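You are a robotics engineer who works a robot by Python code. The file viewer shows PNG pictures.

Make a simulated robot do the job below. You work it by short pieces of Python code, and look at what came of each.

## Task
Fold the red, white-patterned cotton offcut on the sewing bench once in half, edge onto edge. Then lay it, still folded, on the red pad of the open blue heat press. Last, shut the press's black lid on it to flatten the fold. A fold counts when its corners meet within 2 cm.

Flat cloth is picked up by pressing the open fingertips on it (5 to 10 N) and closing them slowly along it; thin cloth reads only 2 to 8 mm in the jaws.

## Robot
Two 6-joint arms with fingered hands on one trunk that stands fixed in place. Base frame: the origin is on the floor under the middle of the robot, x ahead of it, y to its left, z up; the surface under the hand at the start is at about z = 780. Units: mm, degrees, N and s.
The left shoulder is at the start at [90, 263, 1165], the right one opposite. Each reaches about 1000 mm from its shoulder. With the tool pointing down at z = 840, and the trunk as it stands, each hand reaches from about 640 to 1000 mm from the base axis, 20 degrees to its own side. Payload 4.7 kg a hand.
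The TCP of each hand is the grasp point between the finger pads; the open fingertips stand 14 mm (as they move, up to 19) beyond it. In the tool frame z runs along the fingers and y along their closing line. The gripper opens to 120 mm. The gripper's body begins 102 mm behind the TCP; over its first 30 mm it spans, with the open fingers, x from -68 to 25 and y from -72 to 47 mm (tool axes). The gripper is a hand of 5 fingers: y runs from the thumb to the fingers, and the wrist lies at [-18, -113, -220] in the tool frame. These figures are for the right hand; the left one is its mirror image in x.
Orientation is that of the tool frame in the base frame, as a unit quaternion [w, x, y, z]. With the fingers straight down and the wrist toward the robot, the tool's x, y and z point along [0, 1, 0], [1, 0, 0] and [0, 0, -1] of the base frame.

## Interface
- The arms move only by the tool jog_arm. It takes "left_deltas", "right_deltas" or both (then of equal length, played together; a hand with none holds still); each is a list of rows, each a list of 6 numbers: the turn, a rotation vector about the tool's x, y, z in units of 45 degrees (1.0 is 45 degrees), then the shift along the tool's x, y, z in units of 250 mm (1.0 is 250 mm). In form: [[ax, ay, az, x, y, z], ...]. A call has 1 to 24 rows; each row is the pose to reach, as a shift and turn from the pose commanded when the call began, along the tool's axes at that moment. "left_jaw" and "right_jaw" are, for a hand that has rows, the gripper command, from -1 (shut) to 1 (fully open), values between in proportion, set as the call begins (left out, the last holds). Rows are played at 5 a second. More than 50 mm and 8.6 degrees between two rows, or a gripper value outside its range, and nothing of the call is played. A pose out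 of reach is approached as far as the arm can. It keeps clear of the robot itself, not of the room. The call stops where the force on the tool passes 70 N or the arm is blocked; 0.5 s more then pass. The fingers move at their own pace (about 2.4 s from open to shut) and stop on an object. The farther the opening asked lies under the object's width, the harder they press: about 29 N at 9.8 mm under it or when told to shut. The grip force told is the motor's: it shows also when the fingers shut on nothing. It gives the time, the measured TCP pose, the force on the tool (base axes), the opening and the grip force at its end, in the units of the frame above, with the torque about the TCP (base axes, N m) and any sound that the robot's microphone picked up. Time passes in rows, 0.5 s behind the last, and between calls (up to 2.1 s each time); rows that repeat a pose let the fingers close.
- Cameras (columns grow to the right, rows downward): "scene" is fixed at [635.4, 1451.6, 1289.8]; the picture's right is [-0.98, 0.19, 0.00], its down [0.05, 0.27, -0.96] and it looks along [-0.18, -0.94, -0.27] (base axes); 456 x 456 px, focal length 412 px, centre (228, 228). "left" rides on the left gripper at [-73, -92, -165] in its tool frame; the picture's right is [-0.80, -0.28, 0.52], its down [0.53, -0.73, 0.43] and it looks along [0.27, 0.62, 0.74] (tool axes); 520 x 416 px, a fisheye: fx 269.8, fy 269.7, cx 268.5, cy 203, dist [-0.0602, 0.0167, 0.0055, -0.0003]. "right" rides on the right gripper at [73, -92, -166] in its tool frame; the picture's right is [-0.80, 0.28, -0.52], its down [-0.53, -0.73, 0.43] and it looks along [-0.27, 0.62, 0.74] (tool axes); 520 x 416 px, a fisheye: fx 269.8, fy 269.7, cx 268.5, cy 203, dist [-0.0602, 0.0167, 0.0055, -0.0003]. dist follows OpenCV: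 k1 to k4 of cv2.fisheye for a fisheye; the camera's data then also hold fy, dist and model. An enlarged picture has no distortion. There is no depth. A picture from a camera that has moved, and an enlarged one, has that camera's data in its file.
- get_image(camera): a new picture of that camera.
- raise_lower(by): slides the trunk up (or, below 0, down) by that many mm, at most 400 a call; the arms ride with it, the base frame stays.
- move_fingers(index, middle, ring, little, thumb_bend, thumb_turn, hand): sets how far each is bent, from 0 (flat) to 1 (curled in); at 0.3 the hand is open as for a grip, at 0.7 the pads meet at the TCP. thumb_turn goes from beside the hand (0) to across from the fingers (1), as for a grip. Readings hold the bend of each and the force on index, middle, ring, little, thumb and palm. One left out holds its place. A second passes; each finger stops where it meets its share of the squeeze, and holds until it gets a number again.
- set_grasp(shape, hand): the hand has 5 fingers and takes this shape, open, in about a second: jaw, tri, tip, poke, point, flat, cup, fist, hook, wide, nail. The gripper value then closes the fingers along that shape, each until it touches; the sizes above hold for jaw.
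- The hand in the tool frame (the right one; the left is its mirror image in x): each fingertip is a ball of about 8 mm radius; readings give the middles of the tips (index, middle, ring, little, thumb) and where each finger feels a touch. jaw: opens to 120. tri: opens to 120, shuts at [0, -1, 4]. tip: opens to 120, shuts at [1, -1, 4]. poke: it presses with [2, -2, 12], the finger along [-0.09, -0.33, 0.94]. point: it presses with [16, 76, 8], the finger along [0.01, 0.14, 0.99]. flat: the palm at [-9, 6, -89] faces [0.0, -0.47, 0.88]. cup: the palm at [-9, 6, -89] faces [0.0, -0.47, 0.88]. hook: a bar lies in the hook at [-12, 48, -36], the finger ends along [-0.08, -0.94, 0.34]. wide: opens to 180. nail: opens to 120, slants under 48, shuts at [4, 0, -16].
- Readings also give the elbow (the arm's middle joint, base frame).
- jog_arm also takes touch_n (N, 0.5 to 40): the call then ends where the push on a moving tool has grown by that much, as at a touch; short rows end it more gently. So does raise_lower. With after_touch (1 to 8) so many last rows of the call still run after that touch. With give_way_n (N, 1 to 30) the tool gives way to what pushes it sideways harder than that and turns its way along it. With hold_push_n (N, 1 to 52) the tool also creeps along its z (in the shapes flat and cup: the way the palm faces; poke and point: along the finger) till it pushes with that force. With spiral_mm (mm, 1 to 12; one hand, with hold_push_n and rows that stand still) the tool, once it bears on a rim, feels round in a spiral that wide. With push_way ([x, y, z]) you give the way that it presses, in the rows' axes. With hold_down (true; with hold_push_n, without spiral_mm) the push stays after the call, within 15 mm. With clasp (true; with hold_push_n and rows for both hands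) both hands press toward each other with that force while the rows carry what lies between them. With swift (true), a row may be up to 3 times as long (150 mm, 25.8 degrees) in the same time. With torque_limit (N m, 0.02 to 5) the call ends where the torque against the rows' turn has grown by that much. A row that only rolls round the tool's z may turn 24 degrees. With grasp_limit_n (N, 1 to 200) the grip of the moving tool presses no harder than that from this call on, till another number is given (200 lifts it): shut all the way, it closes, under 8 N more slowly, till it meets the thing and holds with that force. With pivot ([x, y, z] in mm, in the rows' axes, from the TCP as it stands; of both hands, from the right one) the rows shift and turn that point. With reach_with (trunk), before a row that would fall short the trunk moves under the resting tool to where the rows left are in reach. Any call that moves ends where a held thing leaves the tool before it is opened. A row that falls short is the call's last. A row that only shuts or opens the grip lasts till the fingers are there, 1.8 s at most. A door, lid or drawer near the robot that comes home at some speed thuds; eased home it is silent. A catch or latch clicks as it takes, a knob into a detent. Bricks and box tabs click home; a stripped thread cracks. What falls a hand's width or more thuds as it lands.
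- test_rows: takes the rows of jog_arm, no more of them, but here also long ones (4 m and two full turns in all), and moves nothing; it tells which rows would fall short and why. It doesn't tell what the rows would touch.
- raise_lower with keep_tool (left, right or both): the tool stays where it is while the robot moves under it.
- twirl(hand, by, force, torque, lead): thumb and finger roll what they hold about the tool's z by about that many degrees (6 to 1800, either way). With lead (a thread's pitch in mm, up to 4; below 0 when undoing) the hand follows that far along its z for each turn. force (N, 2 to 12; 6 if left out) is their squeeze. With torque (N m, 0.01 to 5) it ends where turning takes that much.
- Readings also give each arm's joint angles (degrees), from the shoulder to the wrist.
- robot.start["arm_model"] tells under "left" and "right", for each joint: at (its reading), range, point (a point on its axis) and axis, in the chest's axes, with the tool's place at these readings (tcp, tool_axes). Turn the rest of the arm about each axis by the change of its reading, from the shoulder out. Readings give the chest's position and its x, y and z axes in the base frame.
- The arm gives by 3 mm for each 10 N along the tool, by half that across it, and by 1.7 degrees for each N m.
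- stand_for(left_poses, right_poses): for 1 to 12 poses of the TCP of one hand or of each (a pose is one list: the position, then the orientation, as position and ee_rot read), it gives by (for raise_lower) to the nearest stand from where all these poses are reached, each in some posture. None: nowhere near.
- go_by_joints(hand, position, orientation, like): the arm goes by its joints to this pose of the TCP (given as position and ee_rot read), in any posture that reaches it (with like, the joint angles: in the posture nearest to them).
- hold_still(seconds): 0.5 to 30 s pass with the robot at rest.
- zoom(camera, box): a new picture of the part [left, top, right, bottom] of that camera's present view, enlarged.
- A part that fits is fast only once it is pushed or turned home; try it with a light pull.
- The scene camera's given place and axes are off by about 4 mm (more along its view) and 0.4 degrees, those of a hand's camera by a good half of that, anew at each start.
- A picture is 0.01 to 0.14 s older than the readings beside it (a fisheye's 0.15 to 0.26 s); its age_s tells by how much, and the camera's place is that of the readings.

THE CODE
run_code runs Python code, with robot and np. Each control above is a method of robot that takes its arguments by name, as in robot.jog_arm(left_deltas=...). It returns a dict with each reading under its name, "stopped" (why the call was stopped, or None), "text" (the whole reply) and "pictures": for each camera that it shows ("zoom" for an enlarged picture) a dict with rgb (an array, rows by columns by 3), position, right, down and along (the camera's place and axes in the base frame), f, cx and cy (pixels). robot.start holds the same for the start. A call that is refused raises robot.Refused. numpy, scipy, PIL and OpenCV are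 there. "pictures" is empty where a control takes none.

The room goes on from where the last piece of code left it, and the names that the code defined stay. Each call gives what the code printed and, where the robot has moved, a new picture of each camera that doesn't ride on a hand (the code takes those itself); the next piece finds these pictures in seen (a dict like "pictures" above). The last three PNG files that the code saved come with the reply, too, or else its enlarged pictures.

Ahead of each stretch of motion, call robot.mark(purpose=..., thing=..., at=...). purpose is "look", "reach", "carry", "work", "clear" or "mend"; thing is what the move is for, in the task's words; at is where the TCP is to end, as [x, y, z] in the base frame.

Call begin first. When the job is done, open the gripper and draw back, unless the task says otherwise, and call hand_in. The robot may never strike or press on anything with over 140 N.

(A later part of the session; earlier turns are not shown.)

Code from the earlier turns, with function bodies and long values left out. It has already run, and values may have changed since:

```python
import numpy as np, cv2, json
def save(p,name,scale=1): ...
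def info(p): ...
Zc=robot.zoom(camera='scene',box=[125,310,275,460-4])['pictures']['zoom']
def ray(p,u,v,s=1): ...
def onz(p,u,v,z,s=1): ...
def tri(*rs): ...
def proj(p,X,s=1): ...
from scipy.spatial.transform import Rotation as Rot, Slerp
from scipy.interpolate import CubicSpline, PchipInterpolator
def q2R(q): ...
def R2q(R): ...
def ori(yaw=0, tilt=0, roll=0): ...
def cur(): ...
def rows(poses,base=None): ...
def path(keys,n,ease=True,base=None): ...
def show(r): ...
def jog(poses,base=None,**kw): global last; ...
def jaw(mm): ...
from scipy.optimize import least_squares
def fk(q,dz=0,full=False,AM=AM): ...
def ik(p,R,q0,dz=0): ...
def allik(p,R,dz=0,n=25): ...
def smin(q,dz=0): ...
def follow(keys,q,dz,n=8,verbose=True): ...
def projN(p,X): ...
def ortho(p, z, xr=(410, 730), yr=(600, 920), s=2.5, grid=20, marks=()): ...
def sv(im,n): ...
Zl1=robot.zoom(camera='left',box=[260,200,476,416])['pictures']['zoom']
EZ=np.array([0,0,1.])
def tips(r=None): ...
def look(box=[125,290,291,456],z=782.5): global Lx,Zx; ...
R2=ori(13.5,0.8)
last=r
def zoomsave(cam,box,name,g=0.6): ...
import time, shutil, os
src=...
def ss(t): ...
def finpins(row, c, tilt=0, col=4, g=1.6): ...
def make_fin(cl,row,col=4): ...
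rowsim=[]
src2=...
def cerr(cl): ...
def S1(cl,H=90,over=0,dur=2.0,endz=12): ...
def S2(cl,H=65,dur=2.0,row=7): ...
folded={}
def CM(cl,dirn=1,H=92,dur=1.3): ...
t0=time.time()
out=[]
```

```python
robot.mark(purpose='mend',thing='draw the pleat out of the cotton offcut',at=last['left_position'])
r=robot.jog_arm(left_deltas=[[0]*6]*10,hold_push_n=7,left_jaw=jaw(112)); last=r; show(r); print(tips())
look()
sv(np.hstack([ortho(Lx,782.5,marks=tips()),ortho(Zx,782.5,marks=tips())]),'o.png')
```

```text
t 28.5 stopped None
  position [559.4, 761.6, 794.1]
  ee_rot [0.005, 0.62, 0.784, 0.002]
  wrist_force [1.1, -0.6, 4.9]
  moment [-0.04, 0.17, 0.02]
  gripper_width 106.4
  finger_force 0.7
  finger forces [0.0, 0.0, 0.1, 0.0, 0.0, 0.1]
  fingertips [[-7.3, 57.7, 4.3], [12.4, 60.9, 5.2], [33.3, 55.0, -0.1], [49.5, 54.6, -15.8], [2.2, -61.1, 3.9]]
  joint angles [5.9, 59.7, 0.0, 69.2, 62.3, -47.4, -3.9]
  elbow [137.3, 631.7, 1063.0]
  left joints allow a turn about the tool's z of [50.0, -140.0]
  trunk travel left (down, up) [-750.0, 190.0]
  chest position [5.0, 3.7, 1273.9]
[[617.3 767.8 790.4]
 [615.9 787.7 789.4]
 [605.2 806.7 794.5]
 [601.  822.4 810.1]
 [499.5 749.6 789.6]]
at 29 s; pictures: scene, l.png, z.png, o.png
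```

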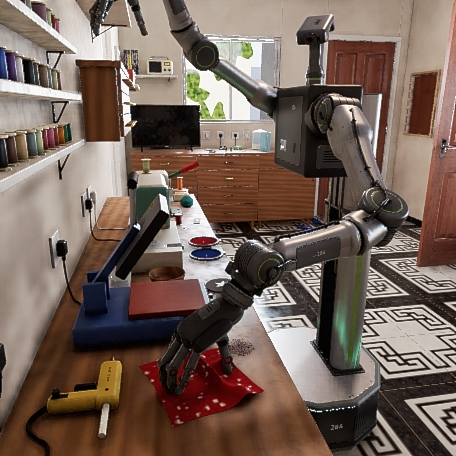

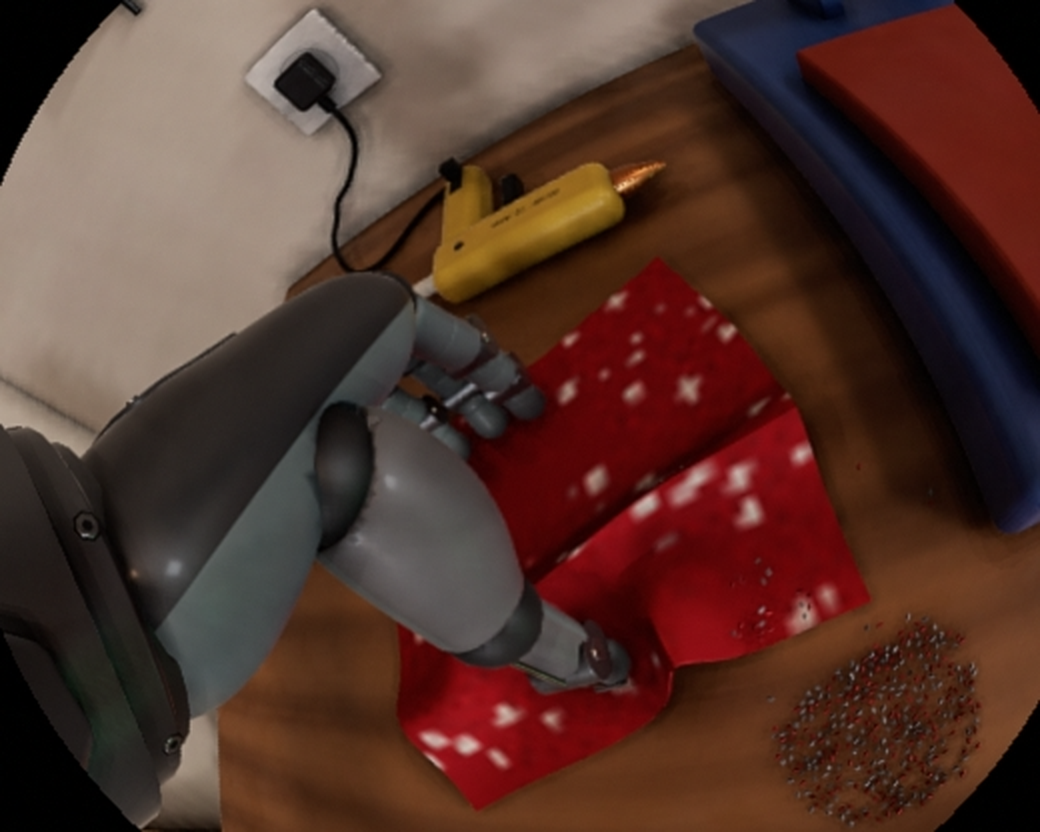

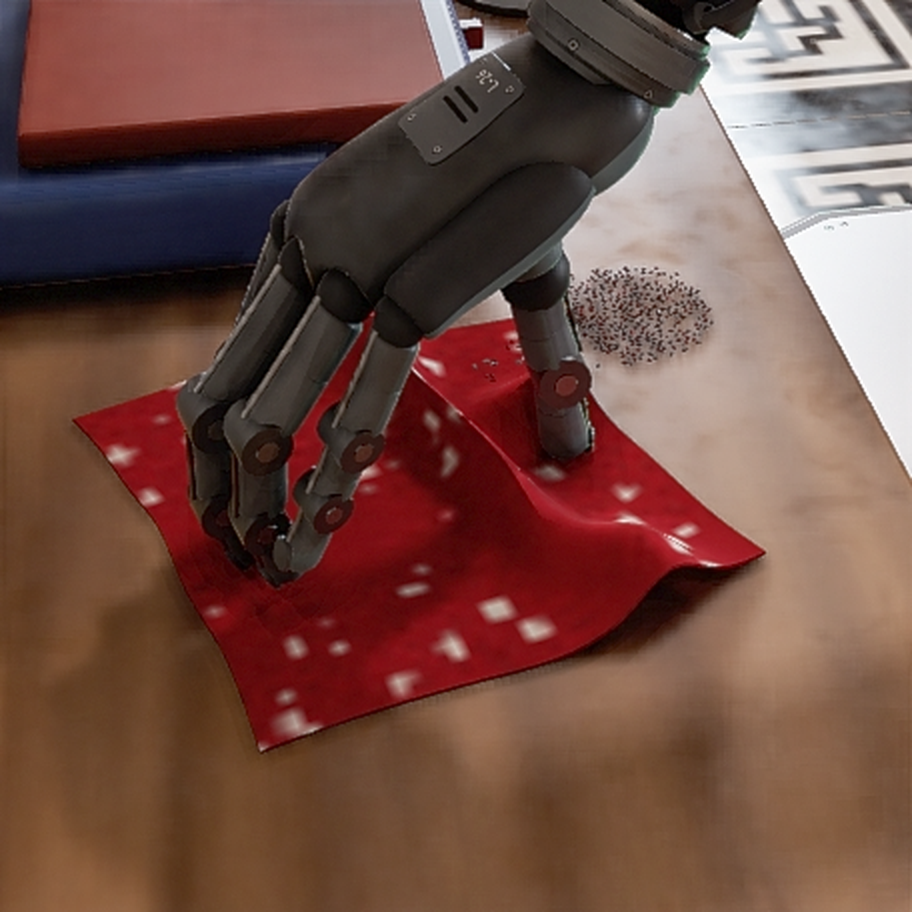

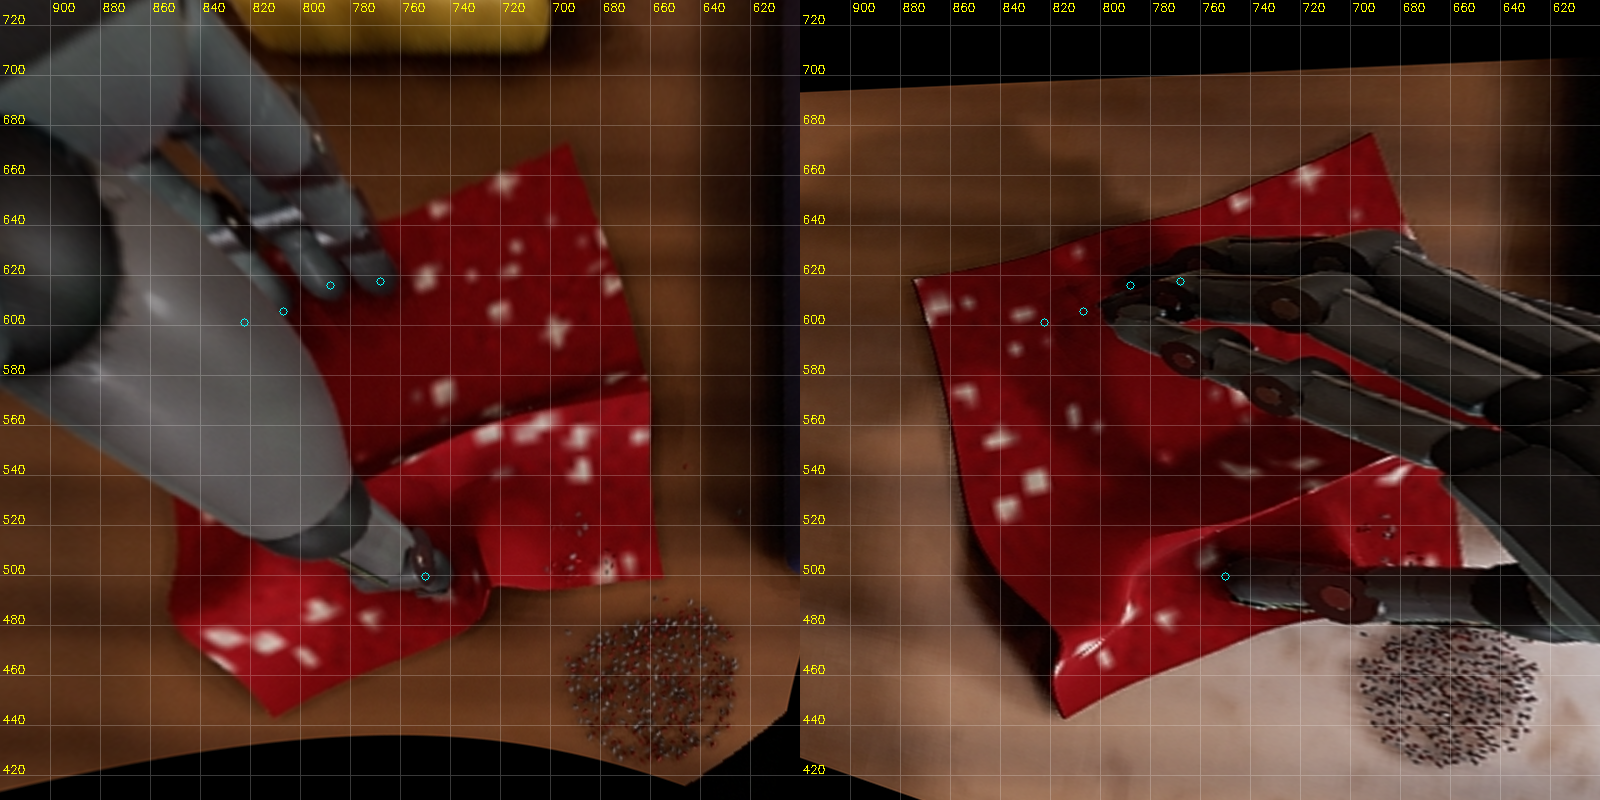

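```python
p0=cur()[0]
robot.mark(purpose='mend',thing='lift clear of the cotton offcut',at=(p0+45*EZ).round().tolist())
r=jog(path([(p0+45*EZ,R2)],5))
look()
sv(np.hstack([ortho(Lx,782.5,marks=tips()),ortho(Zx,782.5,marks=tips())]),'o.png')
```

```text
t 30.3 stopped None
  position [559.5, 762.7, 837.2]
  ee_rot [0.005, 0.62, 0.784, 0.005]
  wrist_force [0.3, 0.3, 0.0]
  moment [0.0, -0.01, 0.03]
  gripper_width 113.3
  finger_force 0.2
  finger forces [0.1, 0.0, 0.0, 0.0, 0.0, 0.0]
  fingertips [[-7.6, 64.1, 5.2], [12.6, 63.1, 4.8], [33.5, 65.0, 0.5], [51.1, 62.8, -20.1], [0.4, -64.6, 3.7]]
  joint angles [4.6, 63.9, 0.0, 74.3, 63.0, -49.4, 0.9]
  elbow [129.0, 648.7, 1088.7]
  left joints allow a turn about the tool's z of [60.0, -140.0]
  trunk travel left (down, up) [-750.0, 190.0]
  chest position [4.9, 3.8, 1274.6]
at 30 s; pictures: scene, l.png, z.png, o.png
```

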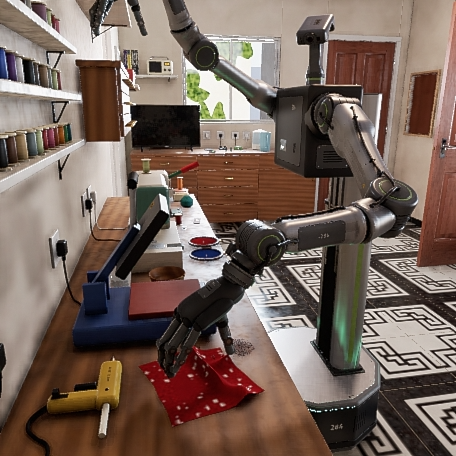

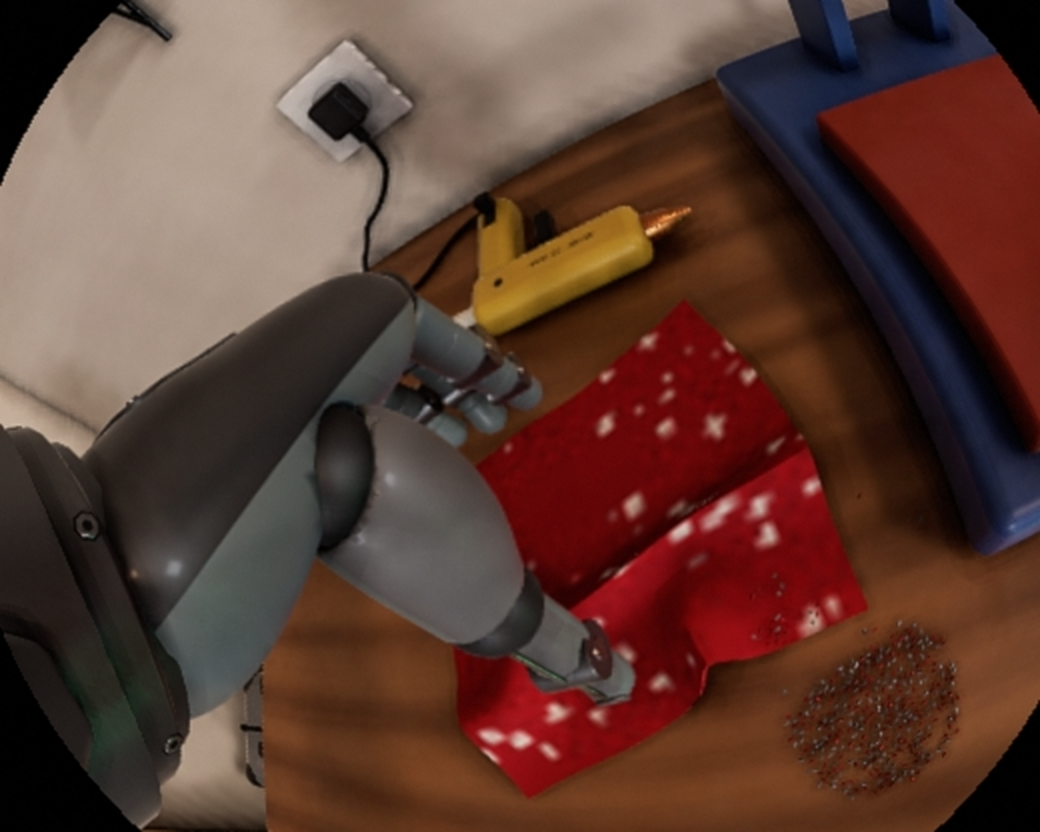

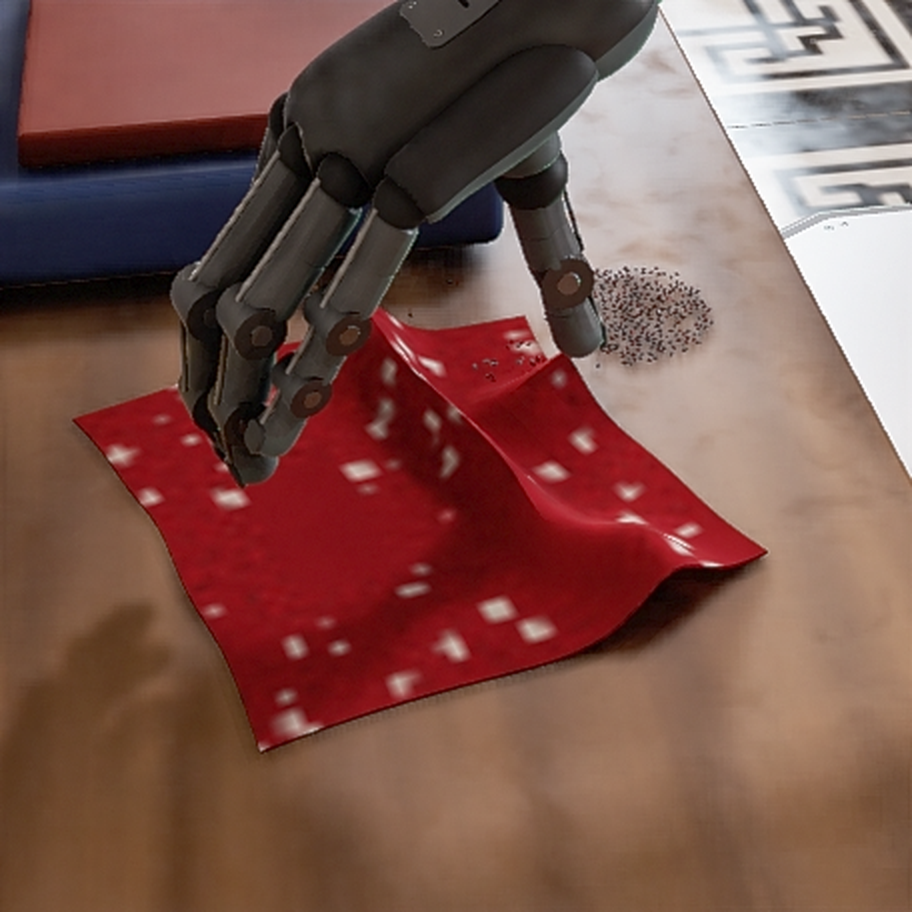

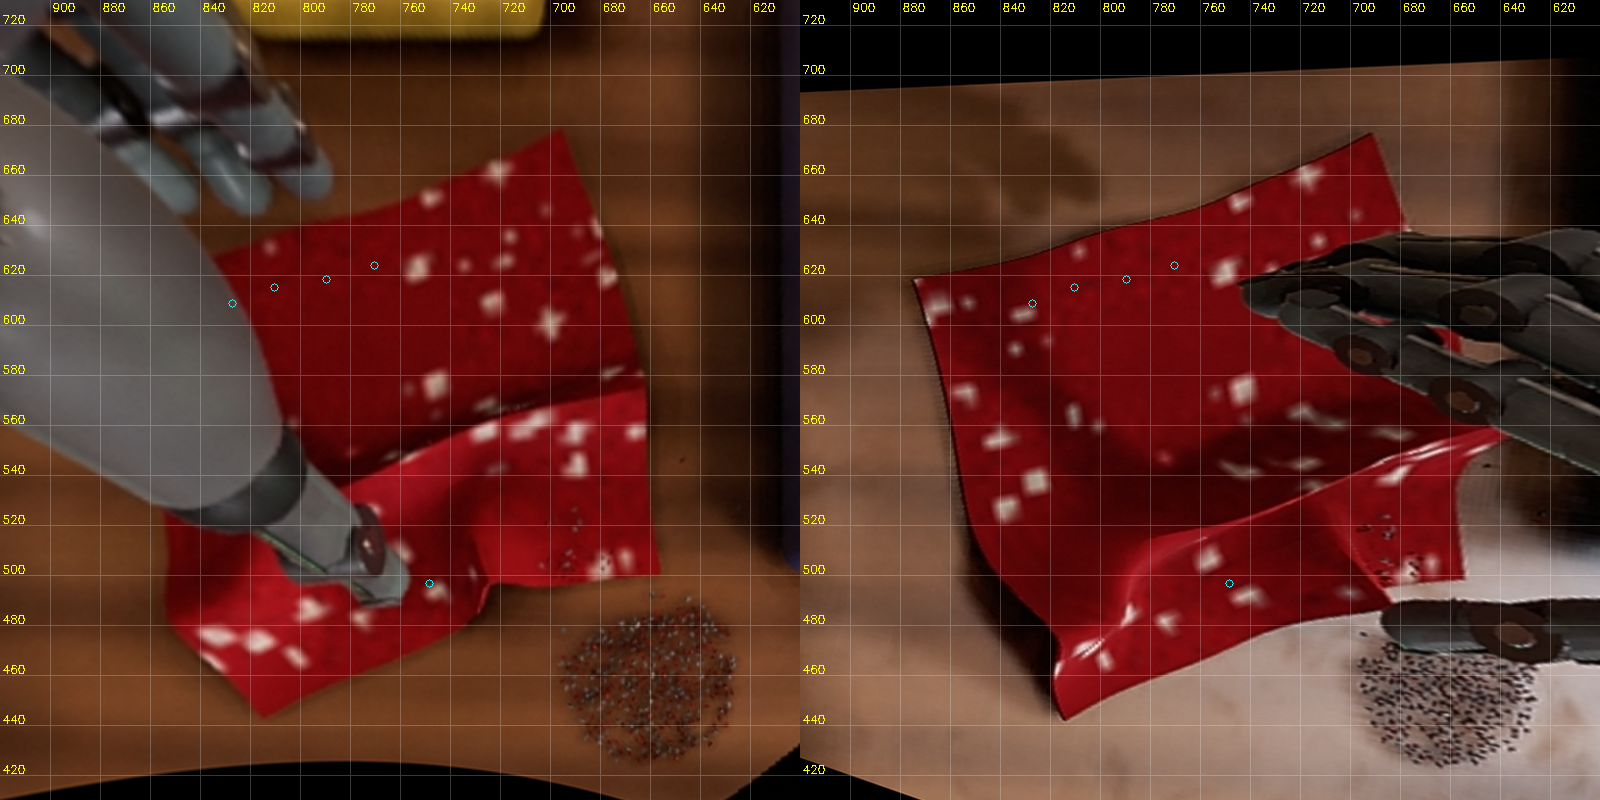

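```python
Za=zoomsave('left',[215,190,441,416],'a.png',.7)
Zb=zoomsave('scene',[170,330,270,430],'b.png',.6)
Zt=zoomsave('left',[300,270,410,380],'c.png',.6)
```

```text
at 30 s; pictures: a.png, b.png, c.png
```

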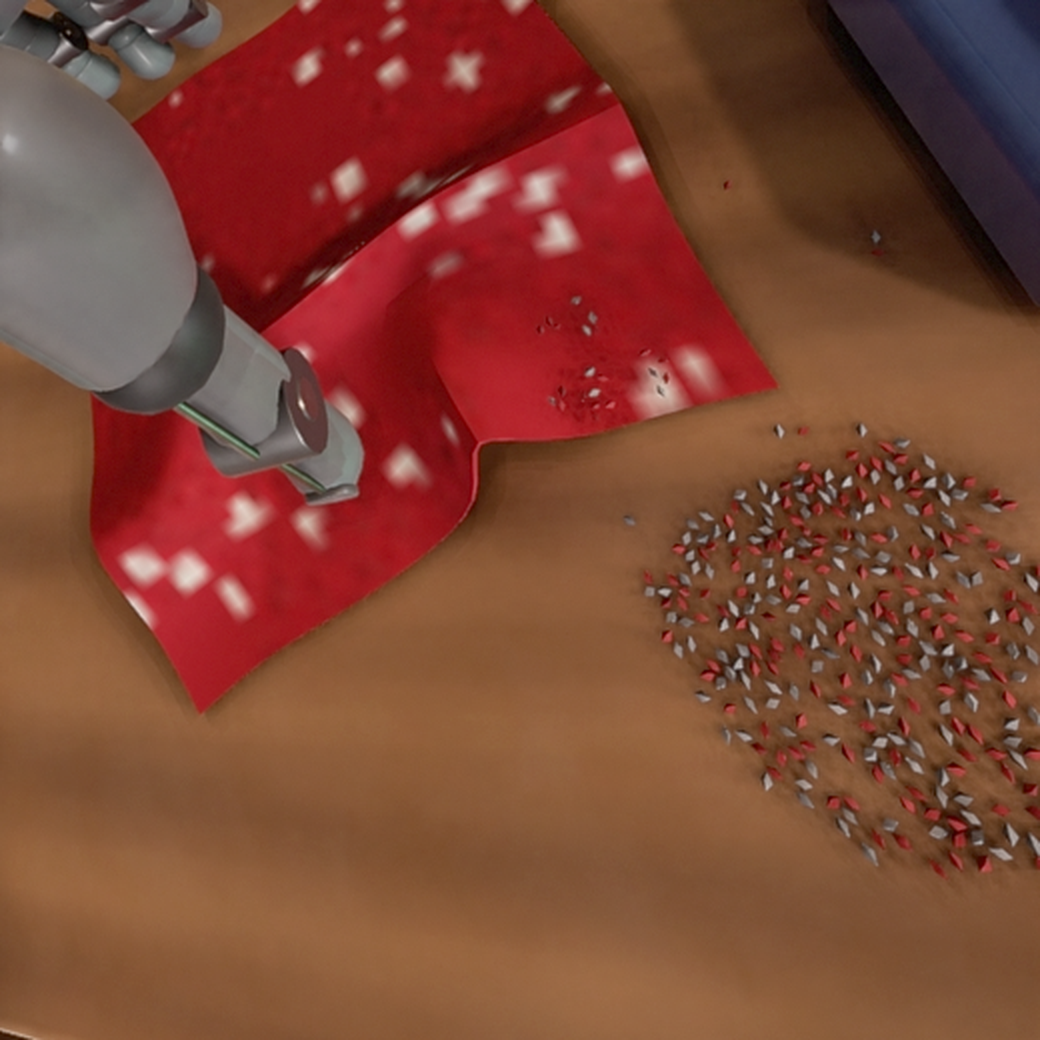

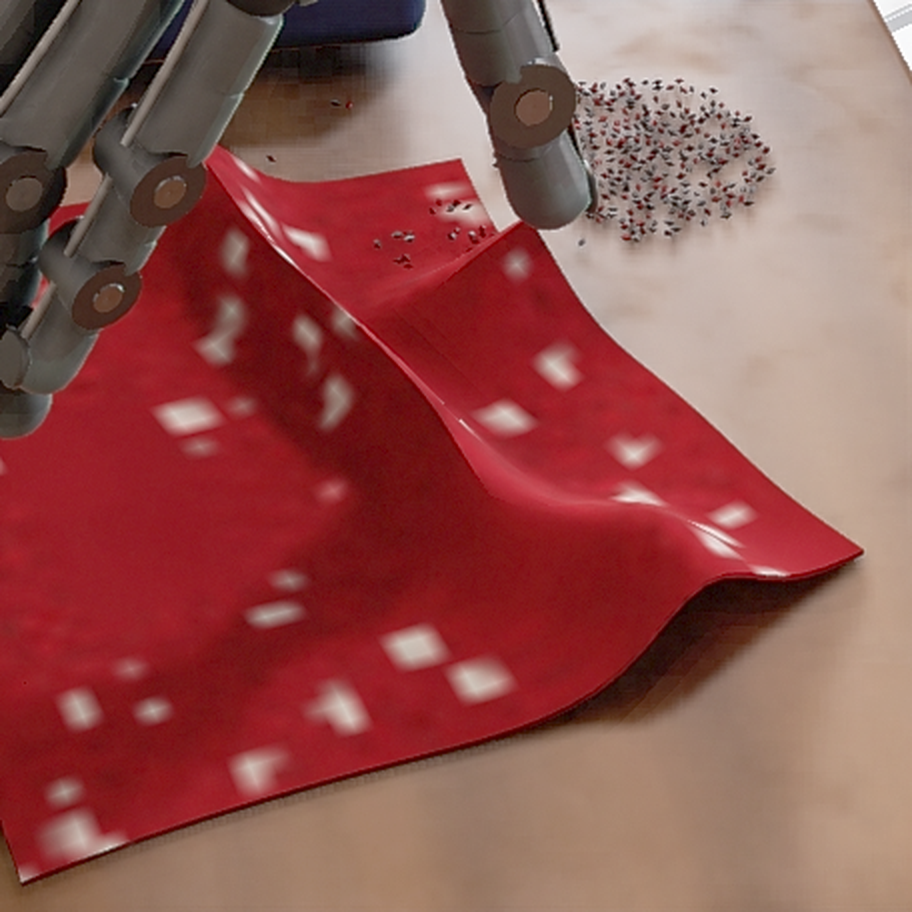

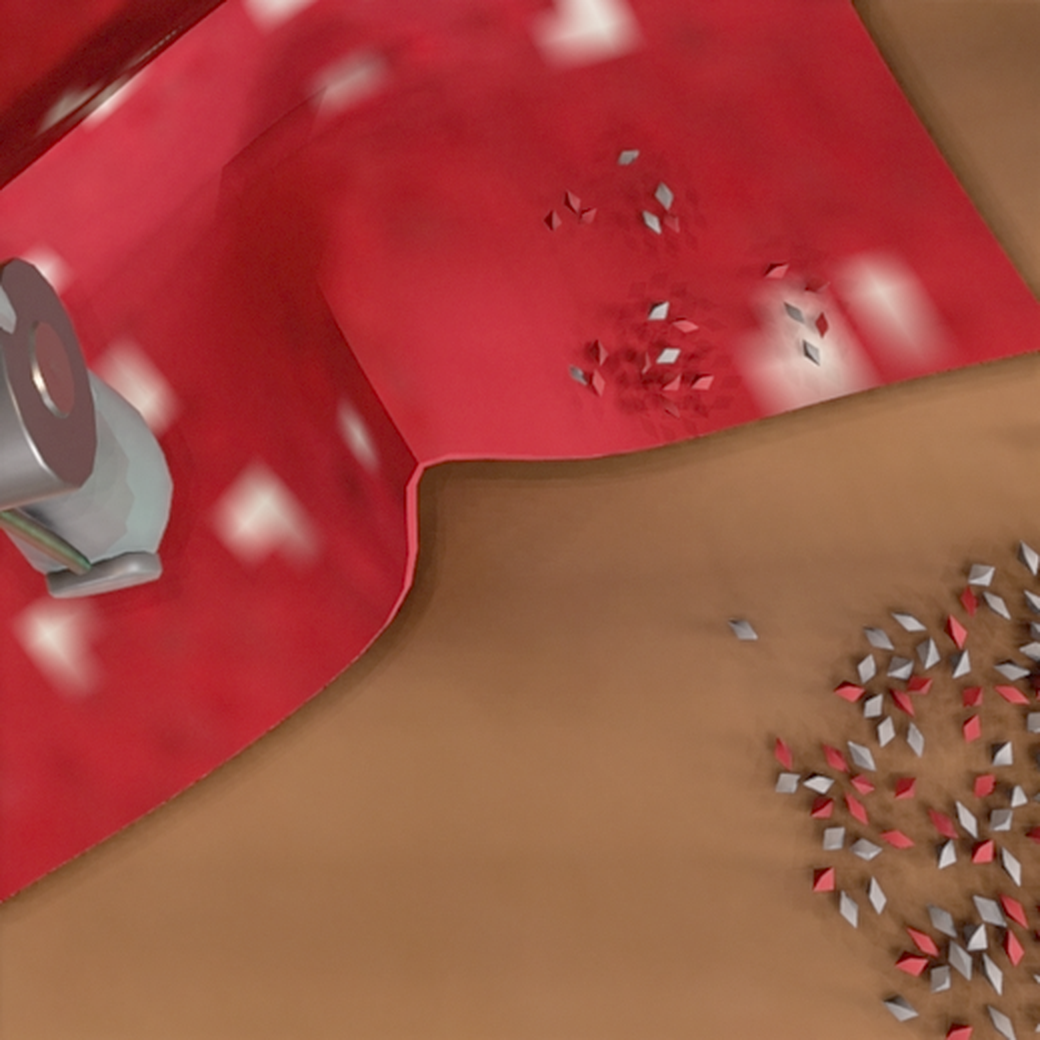

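```python
print('apex',tri(ray(Zt,420,465,2),ray(Zb,523,221,2)))
print('NR',tri(ray(Za,778,386,2),ray(Zb,461,158,2)),'NL',tri(ray(Za,202,714,2),ray(Zb,863,551,2)))
print('ridge right end',tri(ray(Za,620,103,2),ray(Zb,216,146,2)))
# rest positions (x,y) of white spots, and their pixels now (left zoom a.png / scene zoom b.png)
F={'FR':((680.5,684),None,None),'NR':((487.6,638),(778,386),(461,158)),'NL':((441.7,830),(202,714),(863,551)),'FL':((633.8,875.6),None,(22,882)),
'f':((584.4,745.6),(348,179),(187,416)),'pink':((556.4,780),(268,285),(331,491)),'o':((524,678.4),(557,234),(310,243)),'q':((517.2,710.4),(446,265),None),
's':((489.6,757.6),(345,408),(505,417)),'u':((471.6,746),(405,467),(558,367)),'t':((470.8,720.4),(449,428),(516,263)),'v':((469.2,779.2),(311,527),(633,451)),
'w':((478.8,798.4),(247,516),(637,496)),'x3':((461.2,808.8),(235,598),(731,516)),'x2':((472,820),(190,572),(715,540)),'y1':((549.6,831.2),None,(414,647)),'y2':((540,843.6),None,(480,680)),
'z1':((568.4,846),None,(340,708)),'z2':((574,814),None,(274,614)),'i':((550,759.2),(318,275),(335,400)),'j':((550,740.4),(352,250),(307,337)),'g':((572.4,725.2),(410,187),(218,348)),'h':((558,706.4),None,(235,252)),
'l':((537.2,715.6),(418,222),None),'m':((542,695.2),(487,185),None),'n':((537.2,680),(541,188),None),'p':((541.2,657.2),(630,163),None),'e':((602.8,695.2),(463,70),None),'d':((614,719.6),(393,73),None),'c':((632.8,750),(307,66),None)}
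for k,(x0,a_,b_) in F.items():
    if a_ and b_: print(k,tri(ray(Za,*a_,2),ray(Zb,*b_,2)))
for uv in [(0,1030),(40,1039)]: print('bench edge',onz(Za,*uv,781,2).round())
for uv in [(0,760),(430,900),(850,1036)]: print('bench edge',onz(Zl1,*uv,781,2).round())
```

```text
apex (array([495.2, 718.3, 805.7]), [0.2, 0.2])
NR (array([499.4, 656. , 784.1]), [0.9, 0.9]) NL (array([442.2, 814.1, 782.5]), [0.3, 0.3])
ridge right end (array([562.5, 663.8, 801.5]), [4.2, 4.2])
NR (array([499.4, 656. , 784.1]), [0.9, 0.9])
NL (array([442.2, 814.1, 782.5]), [0.3, 0.3])
f (array([574.8, 744.8, 784.2]), [0.4, 0.4])
pink (array([547.6, 777.9, 785.4]), [0.0, 0.0])
o (array([541. , 689.1, 787.2]), [1.1, 1.1])
s (array([508. , 758.7, 784.6]), [1.2, 1.2])
u (array([492.6, 744.1, 785. ]), [0.5, 0.5])
t (array([498.9, 725.9, 800.3]), [0.8, 0.8])
v (array([481.8, 774.4, 783.5]), [0.0, 0.0])
w (array([485.3, 792.8, 786.3]), [0.3, 0.3])
x3 (array([466.8, 800.1, 784.1]), [0.2, 0.2])
x2 (array([473.3, 812. , 788.1]), [0.4, 0.4])
i (array([544.3, 757.1, 792.7]), [0.6, 0.6])
j (array([547.7, 742.6, 798.8]), [0.1, 0.1])
g (array([565.7, 724.9, 786.5]), [0.3, 0.3])
bench edge [379. 883. 781.]
bench edge [380. 869. 781.]
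bench edge [379. 915. 781.]
bench edge [380. 743. 781.]
bench edge [380. 652. 781.]
at 30 s; pictures: none, as the robot has not moved
```

```python
for uv in [(385,630),(640,450),(330,685)]: print(onz(Zt,*uv,783.5,2).round(1))
class Fast(Cloth):
    def __init__(s,*a,**k):
        super().__init__(*a,**k); s.ok[:]=False
def gp(col,p,t,yaw=0,stiff=True):
    # edge vertex at p, cloth leaves along the fingers (tilt t: forward-down)
    R=Rot.from_euler('z',yaw,degrees=True); t=np.radians(t); d=R.apply([np.sin(t),0,-np.cos(t)]); q=p+24.7*d
    if q[2]<0: 
        h=np.sqrt(max(24.7**2-p[2]**2,0)); q=np.r_[p[:2]+h*d[:2]/max(np.linalg.norm(d[:2]),1e-6),0]
    return {72+col:p,63+col:q}
def keyrun(cl,col,keys,shots=None):
    # keys: time, x, y, z, tilt, yaw
    K=np.array(keys,float); sp=PchipInterpolator(K[:,0],K[:,1:]); ts=np.linspace(0,K[-1,0],400); tab=[gp(col,v[:3],v[3],v[4]) for v in sp(ts)]
    ids=list(tab[0]); A=np.array([[g[i] for i in ids] for g in tab])
    def pins(t):
        u=min(t*399,398.999); i=int(u); return dict(zip(ids,A[i]+(A[i+1]-A[i])*(u-i)))
    ims=[]; b=[0]+(shots or [])+[1]
    for a_,b_ in zip(b[:-1],b[1:]):
        cl.run(K[-1,0]*(b_-a_),lambda t:pins(a_+(b_-a_)*t)); ims.append(cl.draw())
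    return ims
def trial(lg,dg,col,H,T,tend=-35):
    cl=Fast(lg,dg,seed=2); a=cl.x[72+col].copy(); b=cl.x[col].copy(); m=(a[0]+b[0])/2
    keys=[[0,a[0],a[1],0,90,0],[.3,a[0]+10,a[1],20,30,0],[.3+.25*T,a[0]+45,a[1],H*.85,-10,0],[.3+.5*T,m,a[1],H,tend,0],[.3+.75*T,b[0]-35,b[1],H*.75+5,tend,0],[.3+T,b[0]-5,b[1],26,tend,0]]
    keyrun(cl,col,keys); cl.run(.4); return cerr(cl)
t0=time.time()
for H,T in [(40,2),(65,2),(100,2),(40,.5),(65,.5),(100,.5)]:
    print(H,T,[ (lg,dg,col,trial(lg,dg,col,H,T)) for lg in (14,20) for dg,col in [('uni',3),('uni',5),('alt',4)]], round(time.time()-t0))
```

```text
[480.6 732.4 783.5]
[495.4 699.1 783.5]
[475.7 740.3 783.5]
40 2 [(14, 'uni', 3, '75 40'), (14, 'uni', 5, '97 49'), (14, 'alt', 4, '77 78'), (20, 'uni', 3, '26 10'), (20, 'uni', 5, '23 53'), (20, 'alt', 4, '7 77')] 7
65 2 [(14, 'uni', 3, '60 23'), (14, 'uni', 5, '78 10'), (14, 'alt', 4, '62 67'), (20, 'uni', 3, '26 16'), (20, 'uni', 5, '8 4'), (20, 'alt', 4, '21 8')] 14
100 2 [(14, 'uni', 3, '78 93'), (14, 'uni', 5, '58 23'), (14, 'alt', 4, '115 105'), (20, 'uni', 3, '88 28'), (20, 'uni', 5, '120 27'), (20, 'alt', 4, '36 97')] 21
40 0.5 [(14, 'uni', 3, '50 14'), (14, 'uni', 5, '88 29'), (14, 'alt', 4, '4 73'), (20, 'uni', 3, '63 14'), (20, 'uni', 5, '15 36'), (20, 'alt', 4, '4 7')] 24
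65 0.5 [(14, 'uni', 3, '58 22'), (14, 'uni', 5, '6 12'), (14, 'alt', 4, '59 63'), (20, 'uni', 3, '18 18'), (20, 'uni', 5, '65 16'), (20, 'alt', 4, '18 16')] 27
100 0.5 [(14, 'uni', 3, '29 35'), (14, 'uni', 5, '82 40'), (14, 'alt', 4, '27 52'), (20, 'uni', 3, '41 39'), (20, 'uni', 5, '53 32'), (20, 'alt', 4, '39 45')] 30
at 30 s; pictures: none, as the robot has not moved
```

```python
from scipy.ndimage import map_coordinates
O0=ortho(Zc,783,grid=0,s=2.5)
m=((O0[...,0].astype(int)>2.2*O0[...,1].astype(int)+10)|(O0.min(-1)>150)&(np.abs(O0[...,0].astype(int)-O0[...,2])<0)).astype(np.uint8)
m=cv2.morphologyEx(m,cv2.MORPH_CLOSE,np.ones((31,31),np.uint8))
cs=max(cv2.findContours(m,cv2.RETR_EXTERNAL,cv2.CHAIN_APPROX_NONE)[0],key=len)[:,0].astype(float)
cxy=np.c_[730-(cs[:,1]+.5)/2.5,920-(cs[:,0]+.5)/2.5]
CO={'FR':np.array([680.7,683.9]),'NR':np.array([487.5,639.3]),'NL':np.array([441.9,830.7]),'FL':np.array([633.8,876.1])}
def edge(A,B):
    d=B-A;L=np.linalg.norm(d);d/=L;n=np.array([-d[1],d[0]]); s=(cxy-A)@d/L; o=(cxy-A)@n; k=(abs(o)<12)&(s>.07)&(s<.93)
    Bm=lambda s:np.stack([np.sin(np.pi*q*s) for q in (1,2,3)],1); c=np.linalg.lstsq(Bm(s[k]),o[k],rcond=None)[0]; t=np.linspace(0,1,9)
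    return A+np.outer(t*L,d)+np.outer(Bm(t)@c,n)
eF,eN,eR,eL=edge(CO['FR'],CO['FL']),edge(CO['NR'],CO['NL']),edge(CO['FR'],CO['NR']),edge(CO['FL'],CO['NL'])
REST=np.zeros((9,9,2))
for i in range(9):
    for j in range(9):
        u,v=i/8,j/8; REST[i,j]=(1-u)*eF[j]+u*eN[j]+(1-v)*eR[i]+v*eL[i]-((1-u)*(1-v)*CO['FR']+u*(1-v)*CO['NR']+u*v*CO['NL']+(1-u)*v*CO['FL'])
def cr(t):
    w=np.zeros(11); i=int(min(max(np.floor(t),0),7)); f=t-i
    w[i:i+4]=[(-f**3+2*f*f-f)/2,(3*f**3-5*f*f+2)/2,(-3*f**3+4*f*f+f)/2,(f**3-f*f)/2]
    o=w[1:10].copy(); o[0]+=2*w[0];o[1]-=w[0];o[8]+=2*w[10];o[7]-=w[10]; return o
def wt(ij): return np.outer(cr(ij[0]),cr(ij[1])).ravel()
def mat(xy): return least_squares(lambda ij:wt(ij)@REST.reshape(-1,2)-np.array(xy),[4,4]).x
SP={k:mat(v[0]) for k,v in F.items()}
print({k:v.round(1).tolist() for k,v in SP.items()})
src3=src2.replace("def __init__(s,lg=20,","def __init__(s,lg=20,").replace("        T=[]\n","        x=np.c_[REST.reshape(-1,2),np.zeros(81)]\n        T=[]\n").replace("if diag=='uni' or (i+j)%2==0:","if diag=='uni' or (diag=='alt' and (i+j)%2==0) or (diag=='alt2' and (i+j)%2==1):").replace("class Cloth","class RC")
exec(src3)
def fit(obs,dg,x0,pts=()):
    cl=RC(20,dg); Ws=[(wt(ij),p,np.array(uv)/2) for ij,p,uv in obs]
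    def f(z):
        X=z.reshape(81,3); r=[]
        for w,p,uv in Ws:
            P=w@X; d=np.linalg.norm(P-p['position']); r.append((proj(p,P)-uv)*d/p['f'])
        for ij,P in pts: r.append(wt(ij)@X-P)
        r.append(2*(np.linalg.norm(cl.B@X,axis=1)-cl.L)); r.append(2*np.minimum(X[:,2]-783.3,0)); r.append(.05*(X[:,2]-783.3))
        G=X.reshape(9,9,3); r.append(.03*np.diff(G,2,0).ravel()); r.append(.03*np.diff(G,2,1).ravel())
        return np.concatenate(r)
    s=least_squares(f,x0.ravel(),max_nfev=40); return s.x.reshape(81,3),s.cost
obs=[]
for k,(x0,a_,b_) in F.items():
    if a_: obs.append((SP[k],Za,a_))
    if b_: obs.append((SP[k],Zb,b_))
obs+=[((8,3),Zt,(420,465)),((8,3),Zb,(523,221)),((5,0),Za,(620,103)),((6,8),Zb,(705,590)),((6,8),Za,(92,535)),((0,0),Zx,(74,420))]
x0=np.c_[REST.reshape(-1,2),np.full(81,783.3)].reshape(9,9,3); x0[:5,:,0]-=8; x0[5,:,2]+=18; x0[6:,:,0]+=12; x0[8,3,2]+=18; x0[7,3,2]+=15; x0[6,7:,2]+=15
FIT={}
for dg in ['uni','anti','alt','alt2']:
    FIT[dg],c=fit(obs,dg,x0); print(dg,round(c,1))
print((FIT['uni'].reshape(9,9,3)[:,::-1,2]-783.3).round().astype(int))
```

```text
{'FR': [0.0, 0.0], 'NR': [8.0, -0.1], 'NL': [8.0, 8.0], 'FL': [0.0, 8.0], 'f': [3.0, 3.2], 'pink': [3.8, 4.8], 'o': [6.1, 1.1], 'q': [5.9, 2.4], 's': [6.6, 4.5], 'u': [7.4, 4.3], 't': [7.6, 3.3], 'v': [7.2, 5.6], 'w': [6.7, 6.2], 'x3': [7.4, 6.9], 'x2': [6.9, 7.2], 'y1': [3.6, 6.8], 'y2': [3.9, 7.3], 'z1': [2.8, 7.3], 'z2': [2.8, 6.0], 'i': [4.2, 4.0], 'j': [4.4, 3.3], 'g': [3.7, 2.5], 'h': [4.4, 1.9], 'l': [5.1, 2.4], 'm': [5.2, 1.6], 'n': [5.6, 1.0], 'p': [5.7, 0.1], 'e': [2.8, 1.2], 'd': [2.1, 2.0], 'c': [1.1, 3.0]}
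uni 79.5
anti 126.0
alt 107.5
alt2 85.6
[[ 3  1  1  1  0  1  8  0  0]
 [ 0  0  2  0  0  0  5  0  8]
 [ 0  3  0  0  0  0  0  8  0]
 [ 0  4  2  0  0  1  8  0  0]
 [ 2  3  4  5  5  5  5  5  5]
 [18 21 24 26 27 27 26 25 22]
 [14 17 17  7  5  3  2  5  5]
 [ 8  3  0  6  0 16  0  0  4]
 [ 0  1  0  7  4 24  2  2  1]]
at 30 s; pictures: none, as the robot has not moved
```

```python
G=FIT['uni'].reshape(9,9,3)
for i in (8,7,6,5,4,0): print(i,G[i,1:6].round().tolist())
qn=np.array(last['left_joint angles'])
for yaw,tl in [(15,15),(15,25),(25,25),(5,25)]:
    print(yaw,tl)
    follow([('pre',[485,715,810],ori(yaw,tl)),('in',[515,725,812],ori(yaw,tl)),('a',[540,730,850],ori(15,-10)),('b',[575,740,860],ori(15,-35)),('c',[630,755,815],ori(15,-35))],qn,120,4)
```

```text
8 [[495.0, 682.0, 785.0], [492.0, 707.0, 786.0], [494.0, 718.0, 807.0], [484.0, 728.0, 788.0], [473.0, 750.0, 790.0]]
7 [[520.0, 685.0, 783.0], [517.0, 710.0, 783.0], [516.0, 729.0, 799.0], [504.0, 743.0, 783.0], [493.0, 764.0, 790.0]]
6 [[544.0, 686.0, 789.0], [542.0, 710.0, 786.0], [537.0, 734.0, 786.0], [525.0, 755.0, 788.0], [514.0, 777.0, 790.0]]
5 [[560.0, 685.0, 808.0], [551.0, 709.0, 809.0], [544.0, 733.0, 810.0], [536.0, 757.0, 810.0], [529.0, 782.0, 810.0]]
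4 [[574.0, 687.0, 788.0], [564.0, 711.0, 788.0], [555.0, 735.0, 788.0], [548.0, 759.0, 788.0], [541.0, 783.0, 788.0]]
0 [[667.0, 715.0, 783.0], [659.0, 736.0, 791.0], [652.0, 759.0, 784.0], [646.0, 783.0, 784.0], [638.0, 807.0, 784.0]]
15 15
  pre     [-17.  64.   0.  93.  40. -26.  30.] err 0.0 smin 56 elbow [   9.  649. 1091.]
  in      [-12.  63.   0.  89.  45. -28.  22.] err 0.0 smin 56 elbow [  37.  645. 1076.]
  a       [  8.  64.   0.  77.  60. -65.   6.] err 0.0 smin 72 elbow [ 147.  647. 1091.]
  b       [ 41.  54.   0.  33.  42. -89. -16.] err 0.0 smin 47 elbow [ 335.  578. 1127.]
  c       [ 52.  50.   0.  10.  36. -72. -24.] err 34.1 smin 0 elbow [ 393.  540. 1162.]
15 25
  pre     [-20.  61.   0.  94.  16. -15.  49.] err 0.0 smin 41 elbow [ -13.  637. 1075.]
  in      [-15.  60.   0.  89.  28. -16.  37.] err 0.0 smin 39 elbow [  14.  635. 1062.]
  a       [  8.  64.   0.  77.  60. -65.   6.] err 0.0 smin 57 elbow [ 147.  647. 1091.]
  b       [ 41.  54.   0.  33.  42. -89. -16.] err 0.0 smin 47 elbow [ 335.  578. 1127.]
  c       [ 52.  50.   0.  10.  36. -72. -24.] err 34.1 smin 0 elbow [ 393.  540. 1162.]
25 25
  pre     [-19.  59.   0.  98.   1. -28.  66.] err 0.0 smin 70 elbow [ -12.  628. 1059.]
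  in      [-15.  58.   0.  94.   7. -28.  59.] err 0.0 smin 77 elbow [  15.  626. 1047.]
  a       [  8.  64.   0.  77.  60. -65.   6.] err 0.0 smin 78 elbow [ 147.  647. 1091.]
  b       [ 41.  54.   0.  33.  42. -89. -16.] err 0.0 smin 47 elbow [ 335.  578. 1127.]
  c       [ 52.  50.   0.  10.  36. -72. -24.] err 34.1 smin 0 elbow [ 393.  540. 1162.]
5 25
  pre     [-20.  63.   0.  88.  83.  -9. -20.] err 0.0 smin 16 elbow [  -7.  644. 1085.]
  in      [-14.  62.   0.  83.  87. -12. -25.] err 0.0 smin 18 elbow [  21.  641. 1071.]
  a       [  8.  64.   0.  77.  60. -65.   6.] err 0.0 smin 45 elbow [ 147.  647. 1091.]
  b       [ 41.  54.   0.  33.  42. -89. -16.] err 0.0 smin 47 elbow [ 335.  578. 1127.]
  c       [ 52.  50.   0.  10.  36. -72. -24.] err 34.1 smin 0 elbow [ 393.  540. 1162.]
at 30 s; pictures: none, as the robot has not moved
```

```python
A24=np.array([np.cos(np.radians(24)),np.sin(np.radians(24)),0]); N24=np.array([-A24[1],A24[0],0])
MOUTH=np.array([488.7,717.6,0]); R3=ori(24,31)
def tcp_for_thumb(pt,R,th): return np.array(pt,float)-R.apply(th)
pre=tcp_for_thumb(MOUTH-22*A24+EZ*803,R3,[0,-24.5,3])
robot.mark(purpose='reach',thing='near edge of the cotton offcut',at=pre.round().tolist())
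r=robot.set_grasp(shape='tip',hand='left'); last=r; show(r)
p0=cur()[0]
P=path([((p0+pre)/2+EZ*18,ori(20,14)),(pre,R3)],11)
print(robot.test_rows(left_deltas=rows(P))['text'])
r=jog(P,left_jaw=jaw(32)); print(tips())
look()
```

```text
t 31.2 stopped None
  position [559.5, 762.7, 837.4]
  ee_rot [0.004, 0.62, 0.785, 0.005]
  wrist_force [-1.0, -0.4, 0.0]
  moment [-0.01, -0.01, 0.03]
  gripper_width 114.0
  finger_force 0.0
  finger forces [0.1, 0.0, 0.1, 0.0, 0.0, 0.0]
  fingertips [[-1.0, 63.1, 4.8], [11.2, -4.3, -55.1], [30.4, -9.1, -59.8], [43.8, -11.3, -66.6], [0.0, -70.4, 1.5]]
  joint angles [4.6, 63.9, 0.0, 74.3, 63.0, -49.4, 0.9]
  elbow [127.4, 644.9, 1084.5]
  trunk travel left (down, up) [-750.0, 190.0]
  chest position [4.9, 3.8, 1274.6]
every row is in reach
left fingertips at the last pose, as now bent (base frame): [[539.0, 738.0, 846.0], [453.0, 712.0, 863.0], [438.0, 726.0, 864.0], [428.0, 737.0, 872.0], [434.0, 692.0, 779.0]]
t 34.1 stopped None
  position [485.6, 716.0, 817.0]
  ee_rot [0.145, 0.522, 0.809, 0.227]
  wrist_force [-0.3, -0.4, -0.4]
  moment [-0.02, 0.0, 0.0]
  gripper_width 31.2
  finger_force 0.1
  finger forces [0.0, 0.0, 0.0, 0.0, 0.0, 0.0]
  fingertips [[-0.1, 23.9, 5.4], [10.6, -3.3, -55.9], [29.9, -9.3, -66.0], [44.0, -10.6, -73.4], [0.6, -25.3, 4.0]]
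  joint angles [-21.3, 57.2, 0.0, 99.2, -16.0, -25.4, 80.0]
  elbow [-29.1, 622.4, 1052.7]
  left joints allow a turn about the tool's z of [20.0, -140.0]
  trunk travel left (down, up) [-750.0, 190.0]
  chest position [3.3, 4.2, 1273.6]
[[506.8 725.5 824.8]
 [452.3 712.4 863.1]
 [434.9 725.7 868.7]
 [424.6 736.5 874.3]
 [467.5 708.5 800.5]]
at 34 s; pictures: scene, l.png, z.png
```

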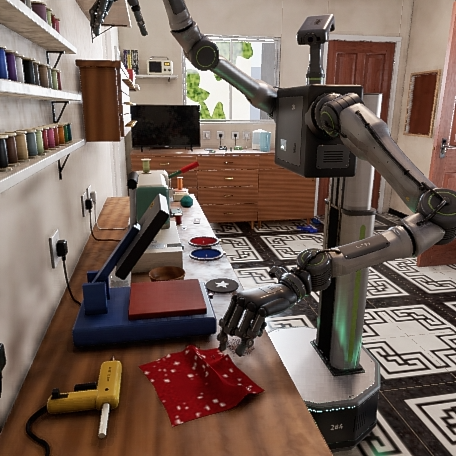

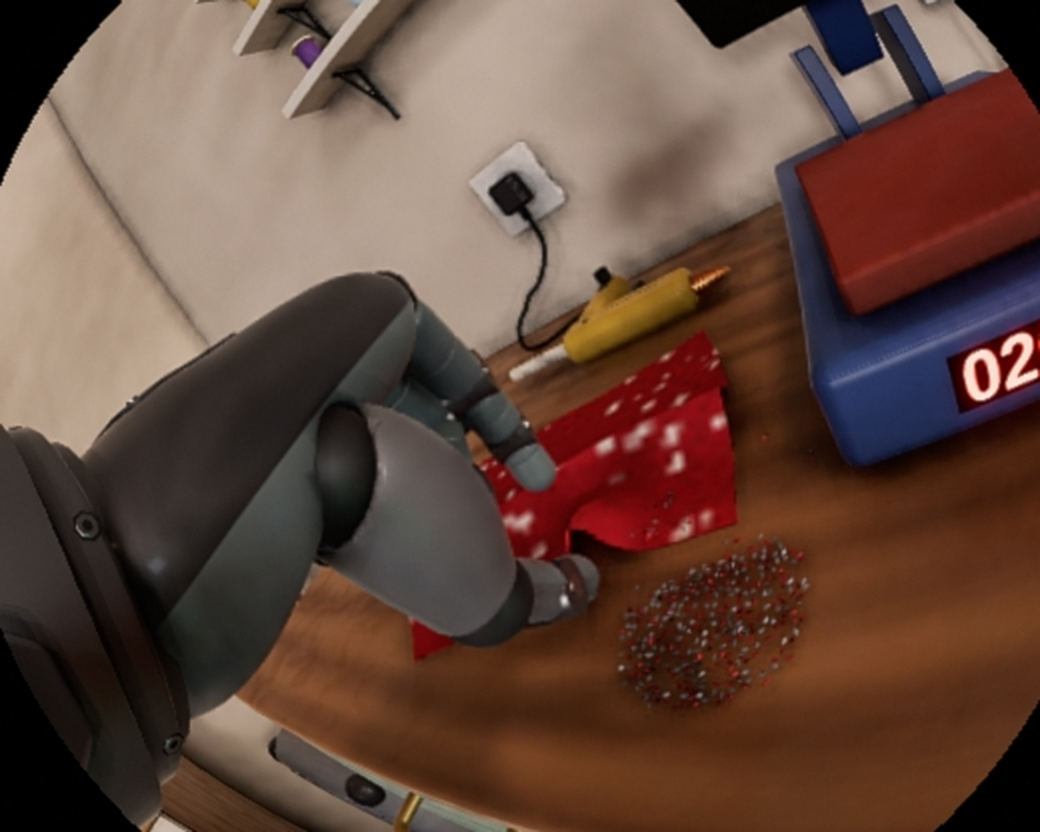

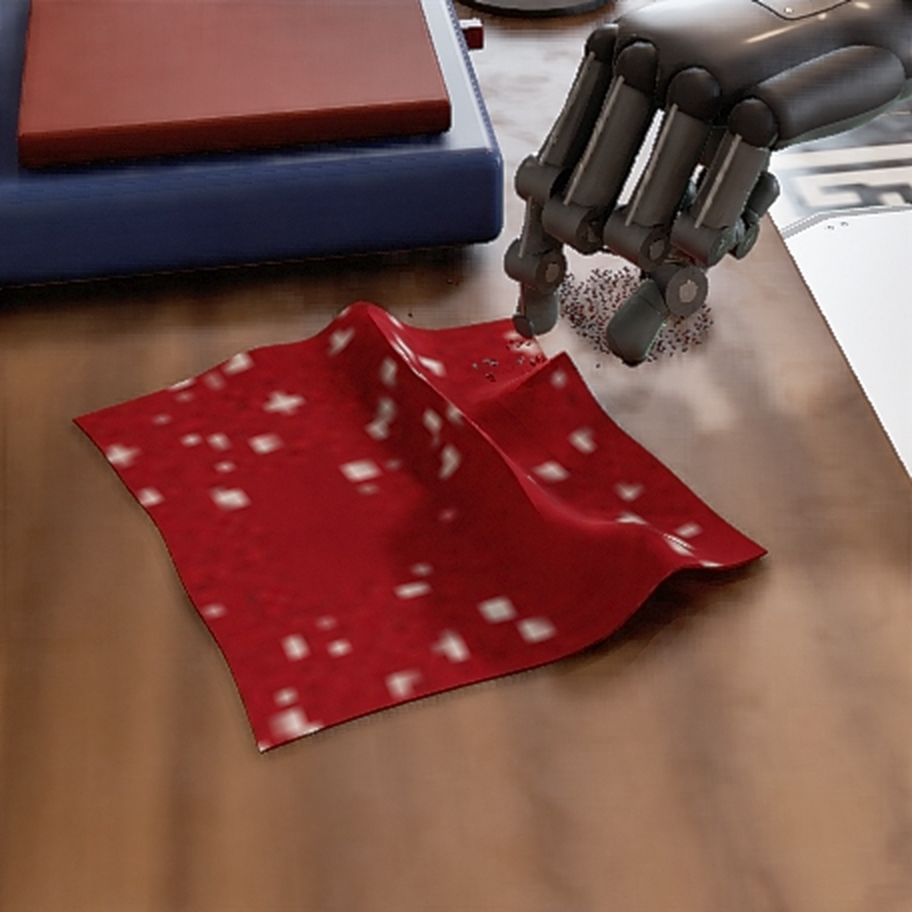

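```python
def zmark(cam,box,name,pts,g=.6):
    Z=robot.zoom(camera=cam,box=box)['pictures']['zoom']
    im=np.clip((Z['rgb']/255.)**g*255,0,255).astype(np.uint8); im=cv2.resize(im,None,fx=2,fy=2,interpolation=cv2.INTER_CUBIC)
    for P,rad in pts:
        u=proj(Z,P,2); d=(np.array(P)-Z['position'])@np.array(Z['along']); cv2.circle(im,tuple(int(x) for x in u),max(3,int(2*rad*Z['f']/d)),(0,255,255),1)
    sv(im,name); return Z
pts=[(tips()[4],8),(tips()[0],8),([495.2,718.3,805.7],0),(MOUTH+EZ*790,8)]
Za2=zmark('left',[245,220,345,320],'a.png',pts)
Zb2=zmark('scene',[200,325,260,385],'b.png',pts)
```

```text
at 34 s; pictures: a.png, b.png
```

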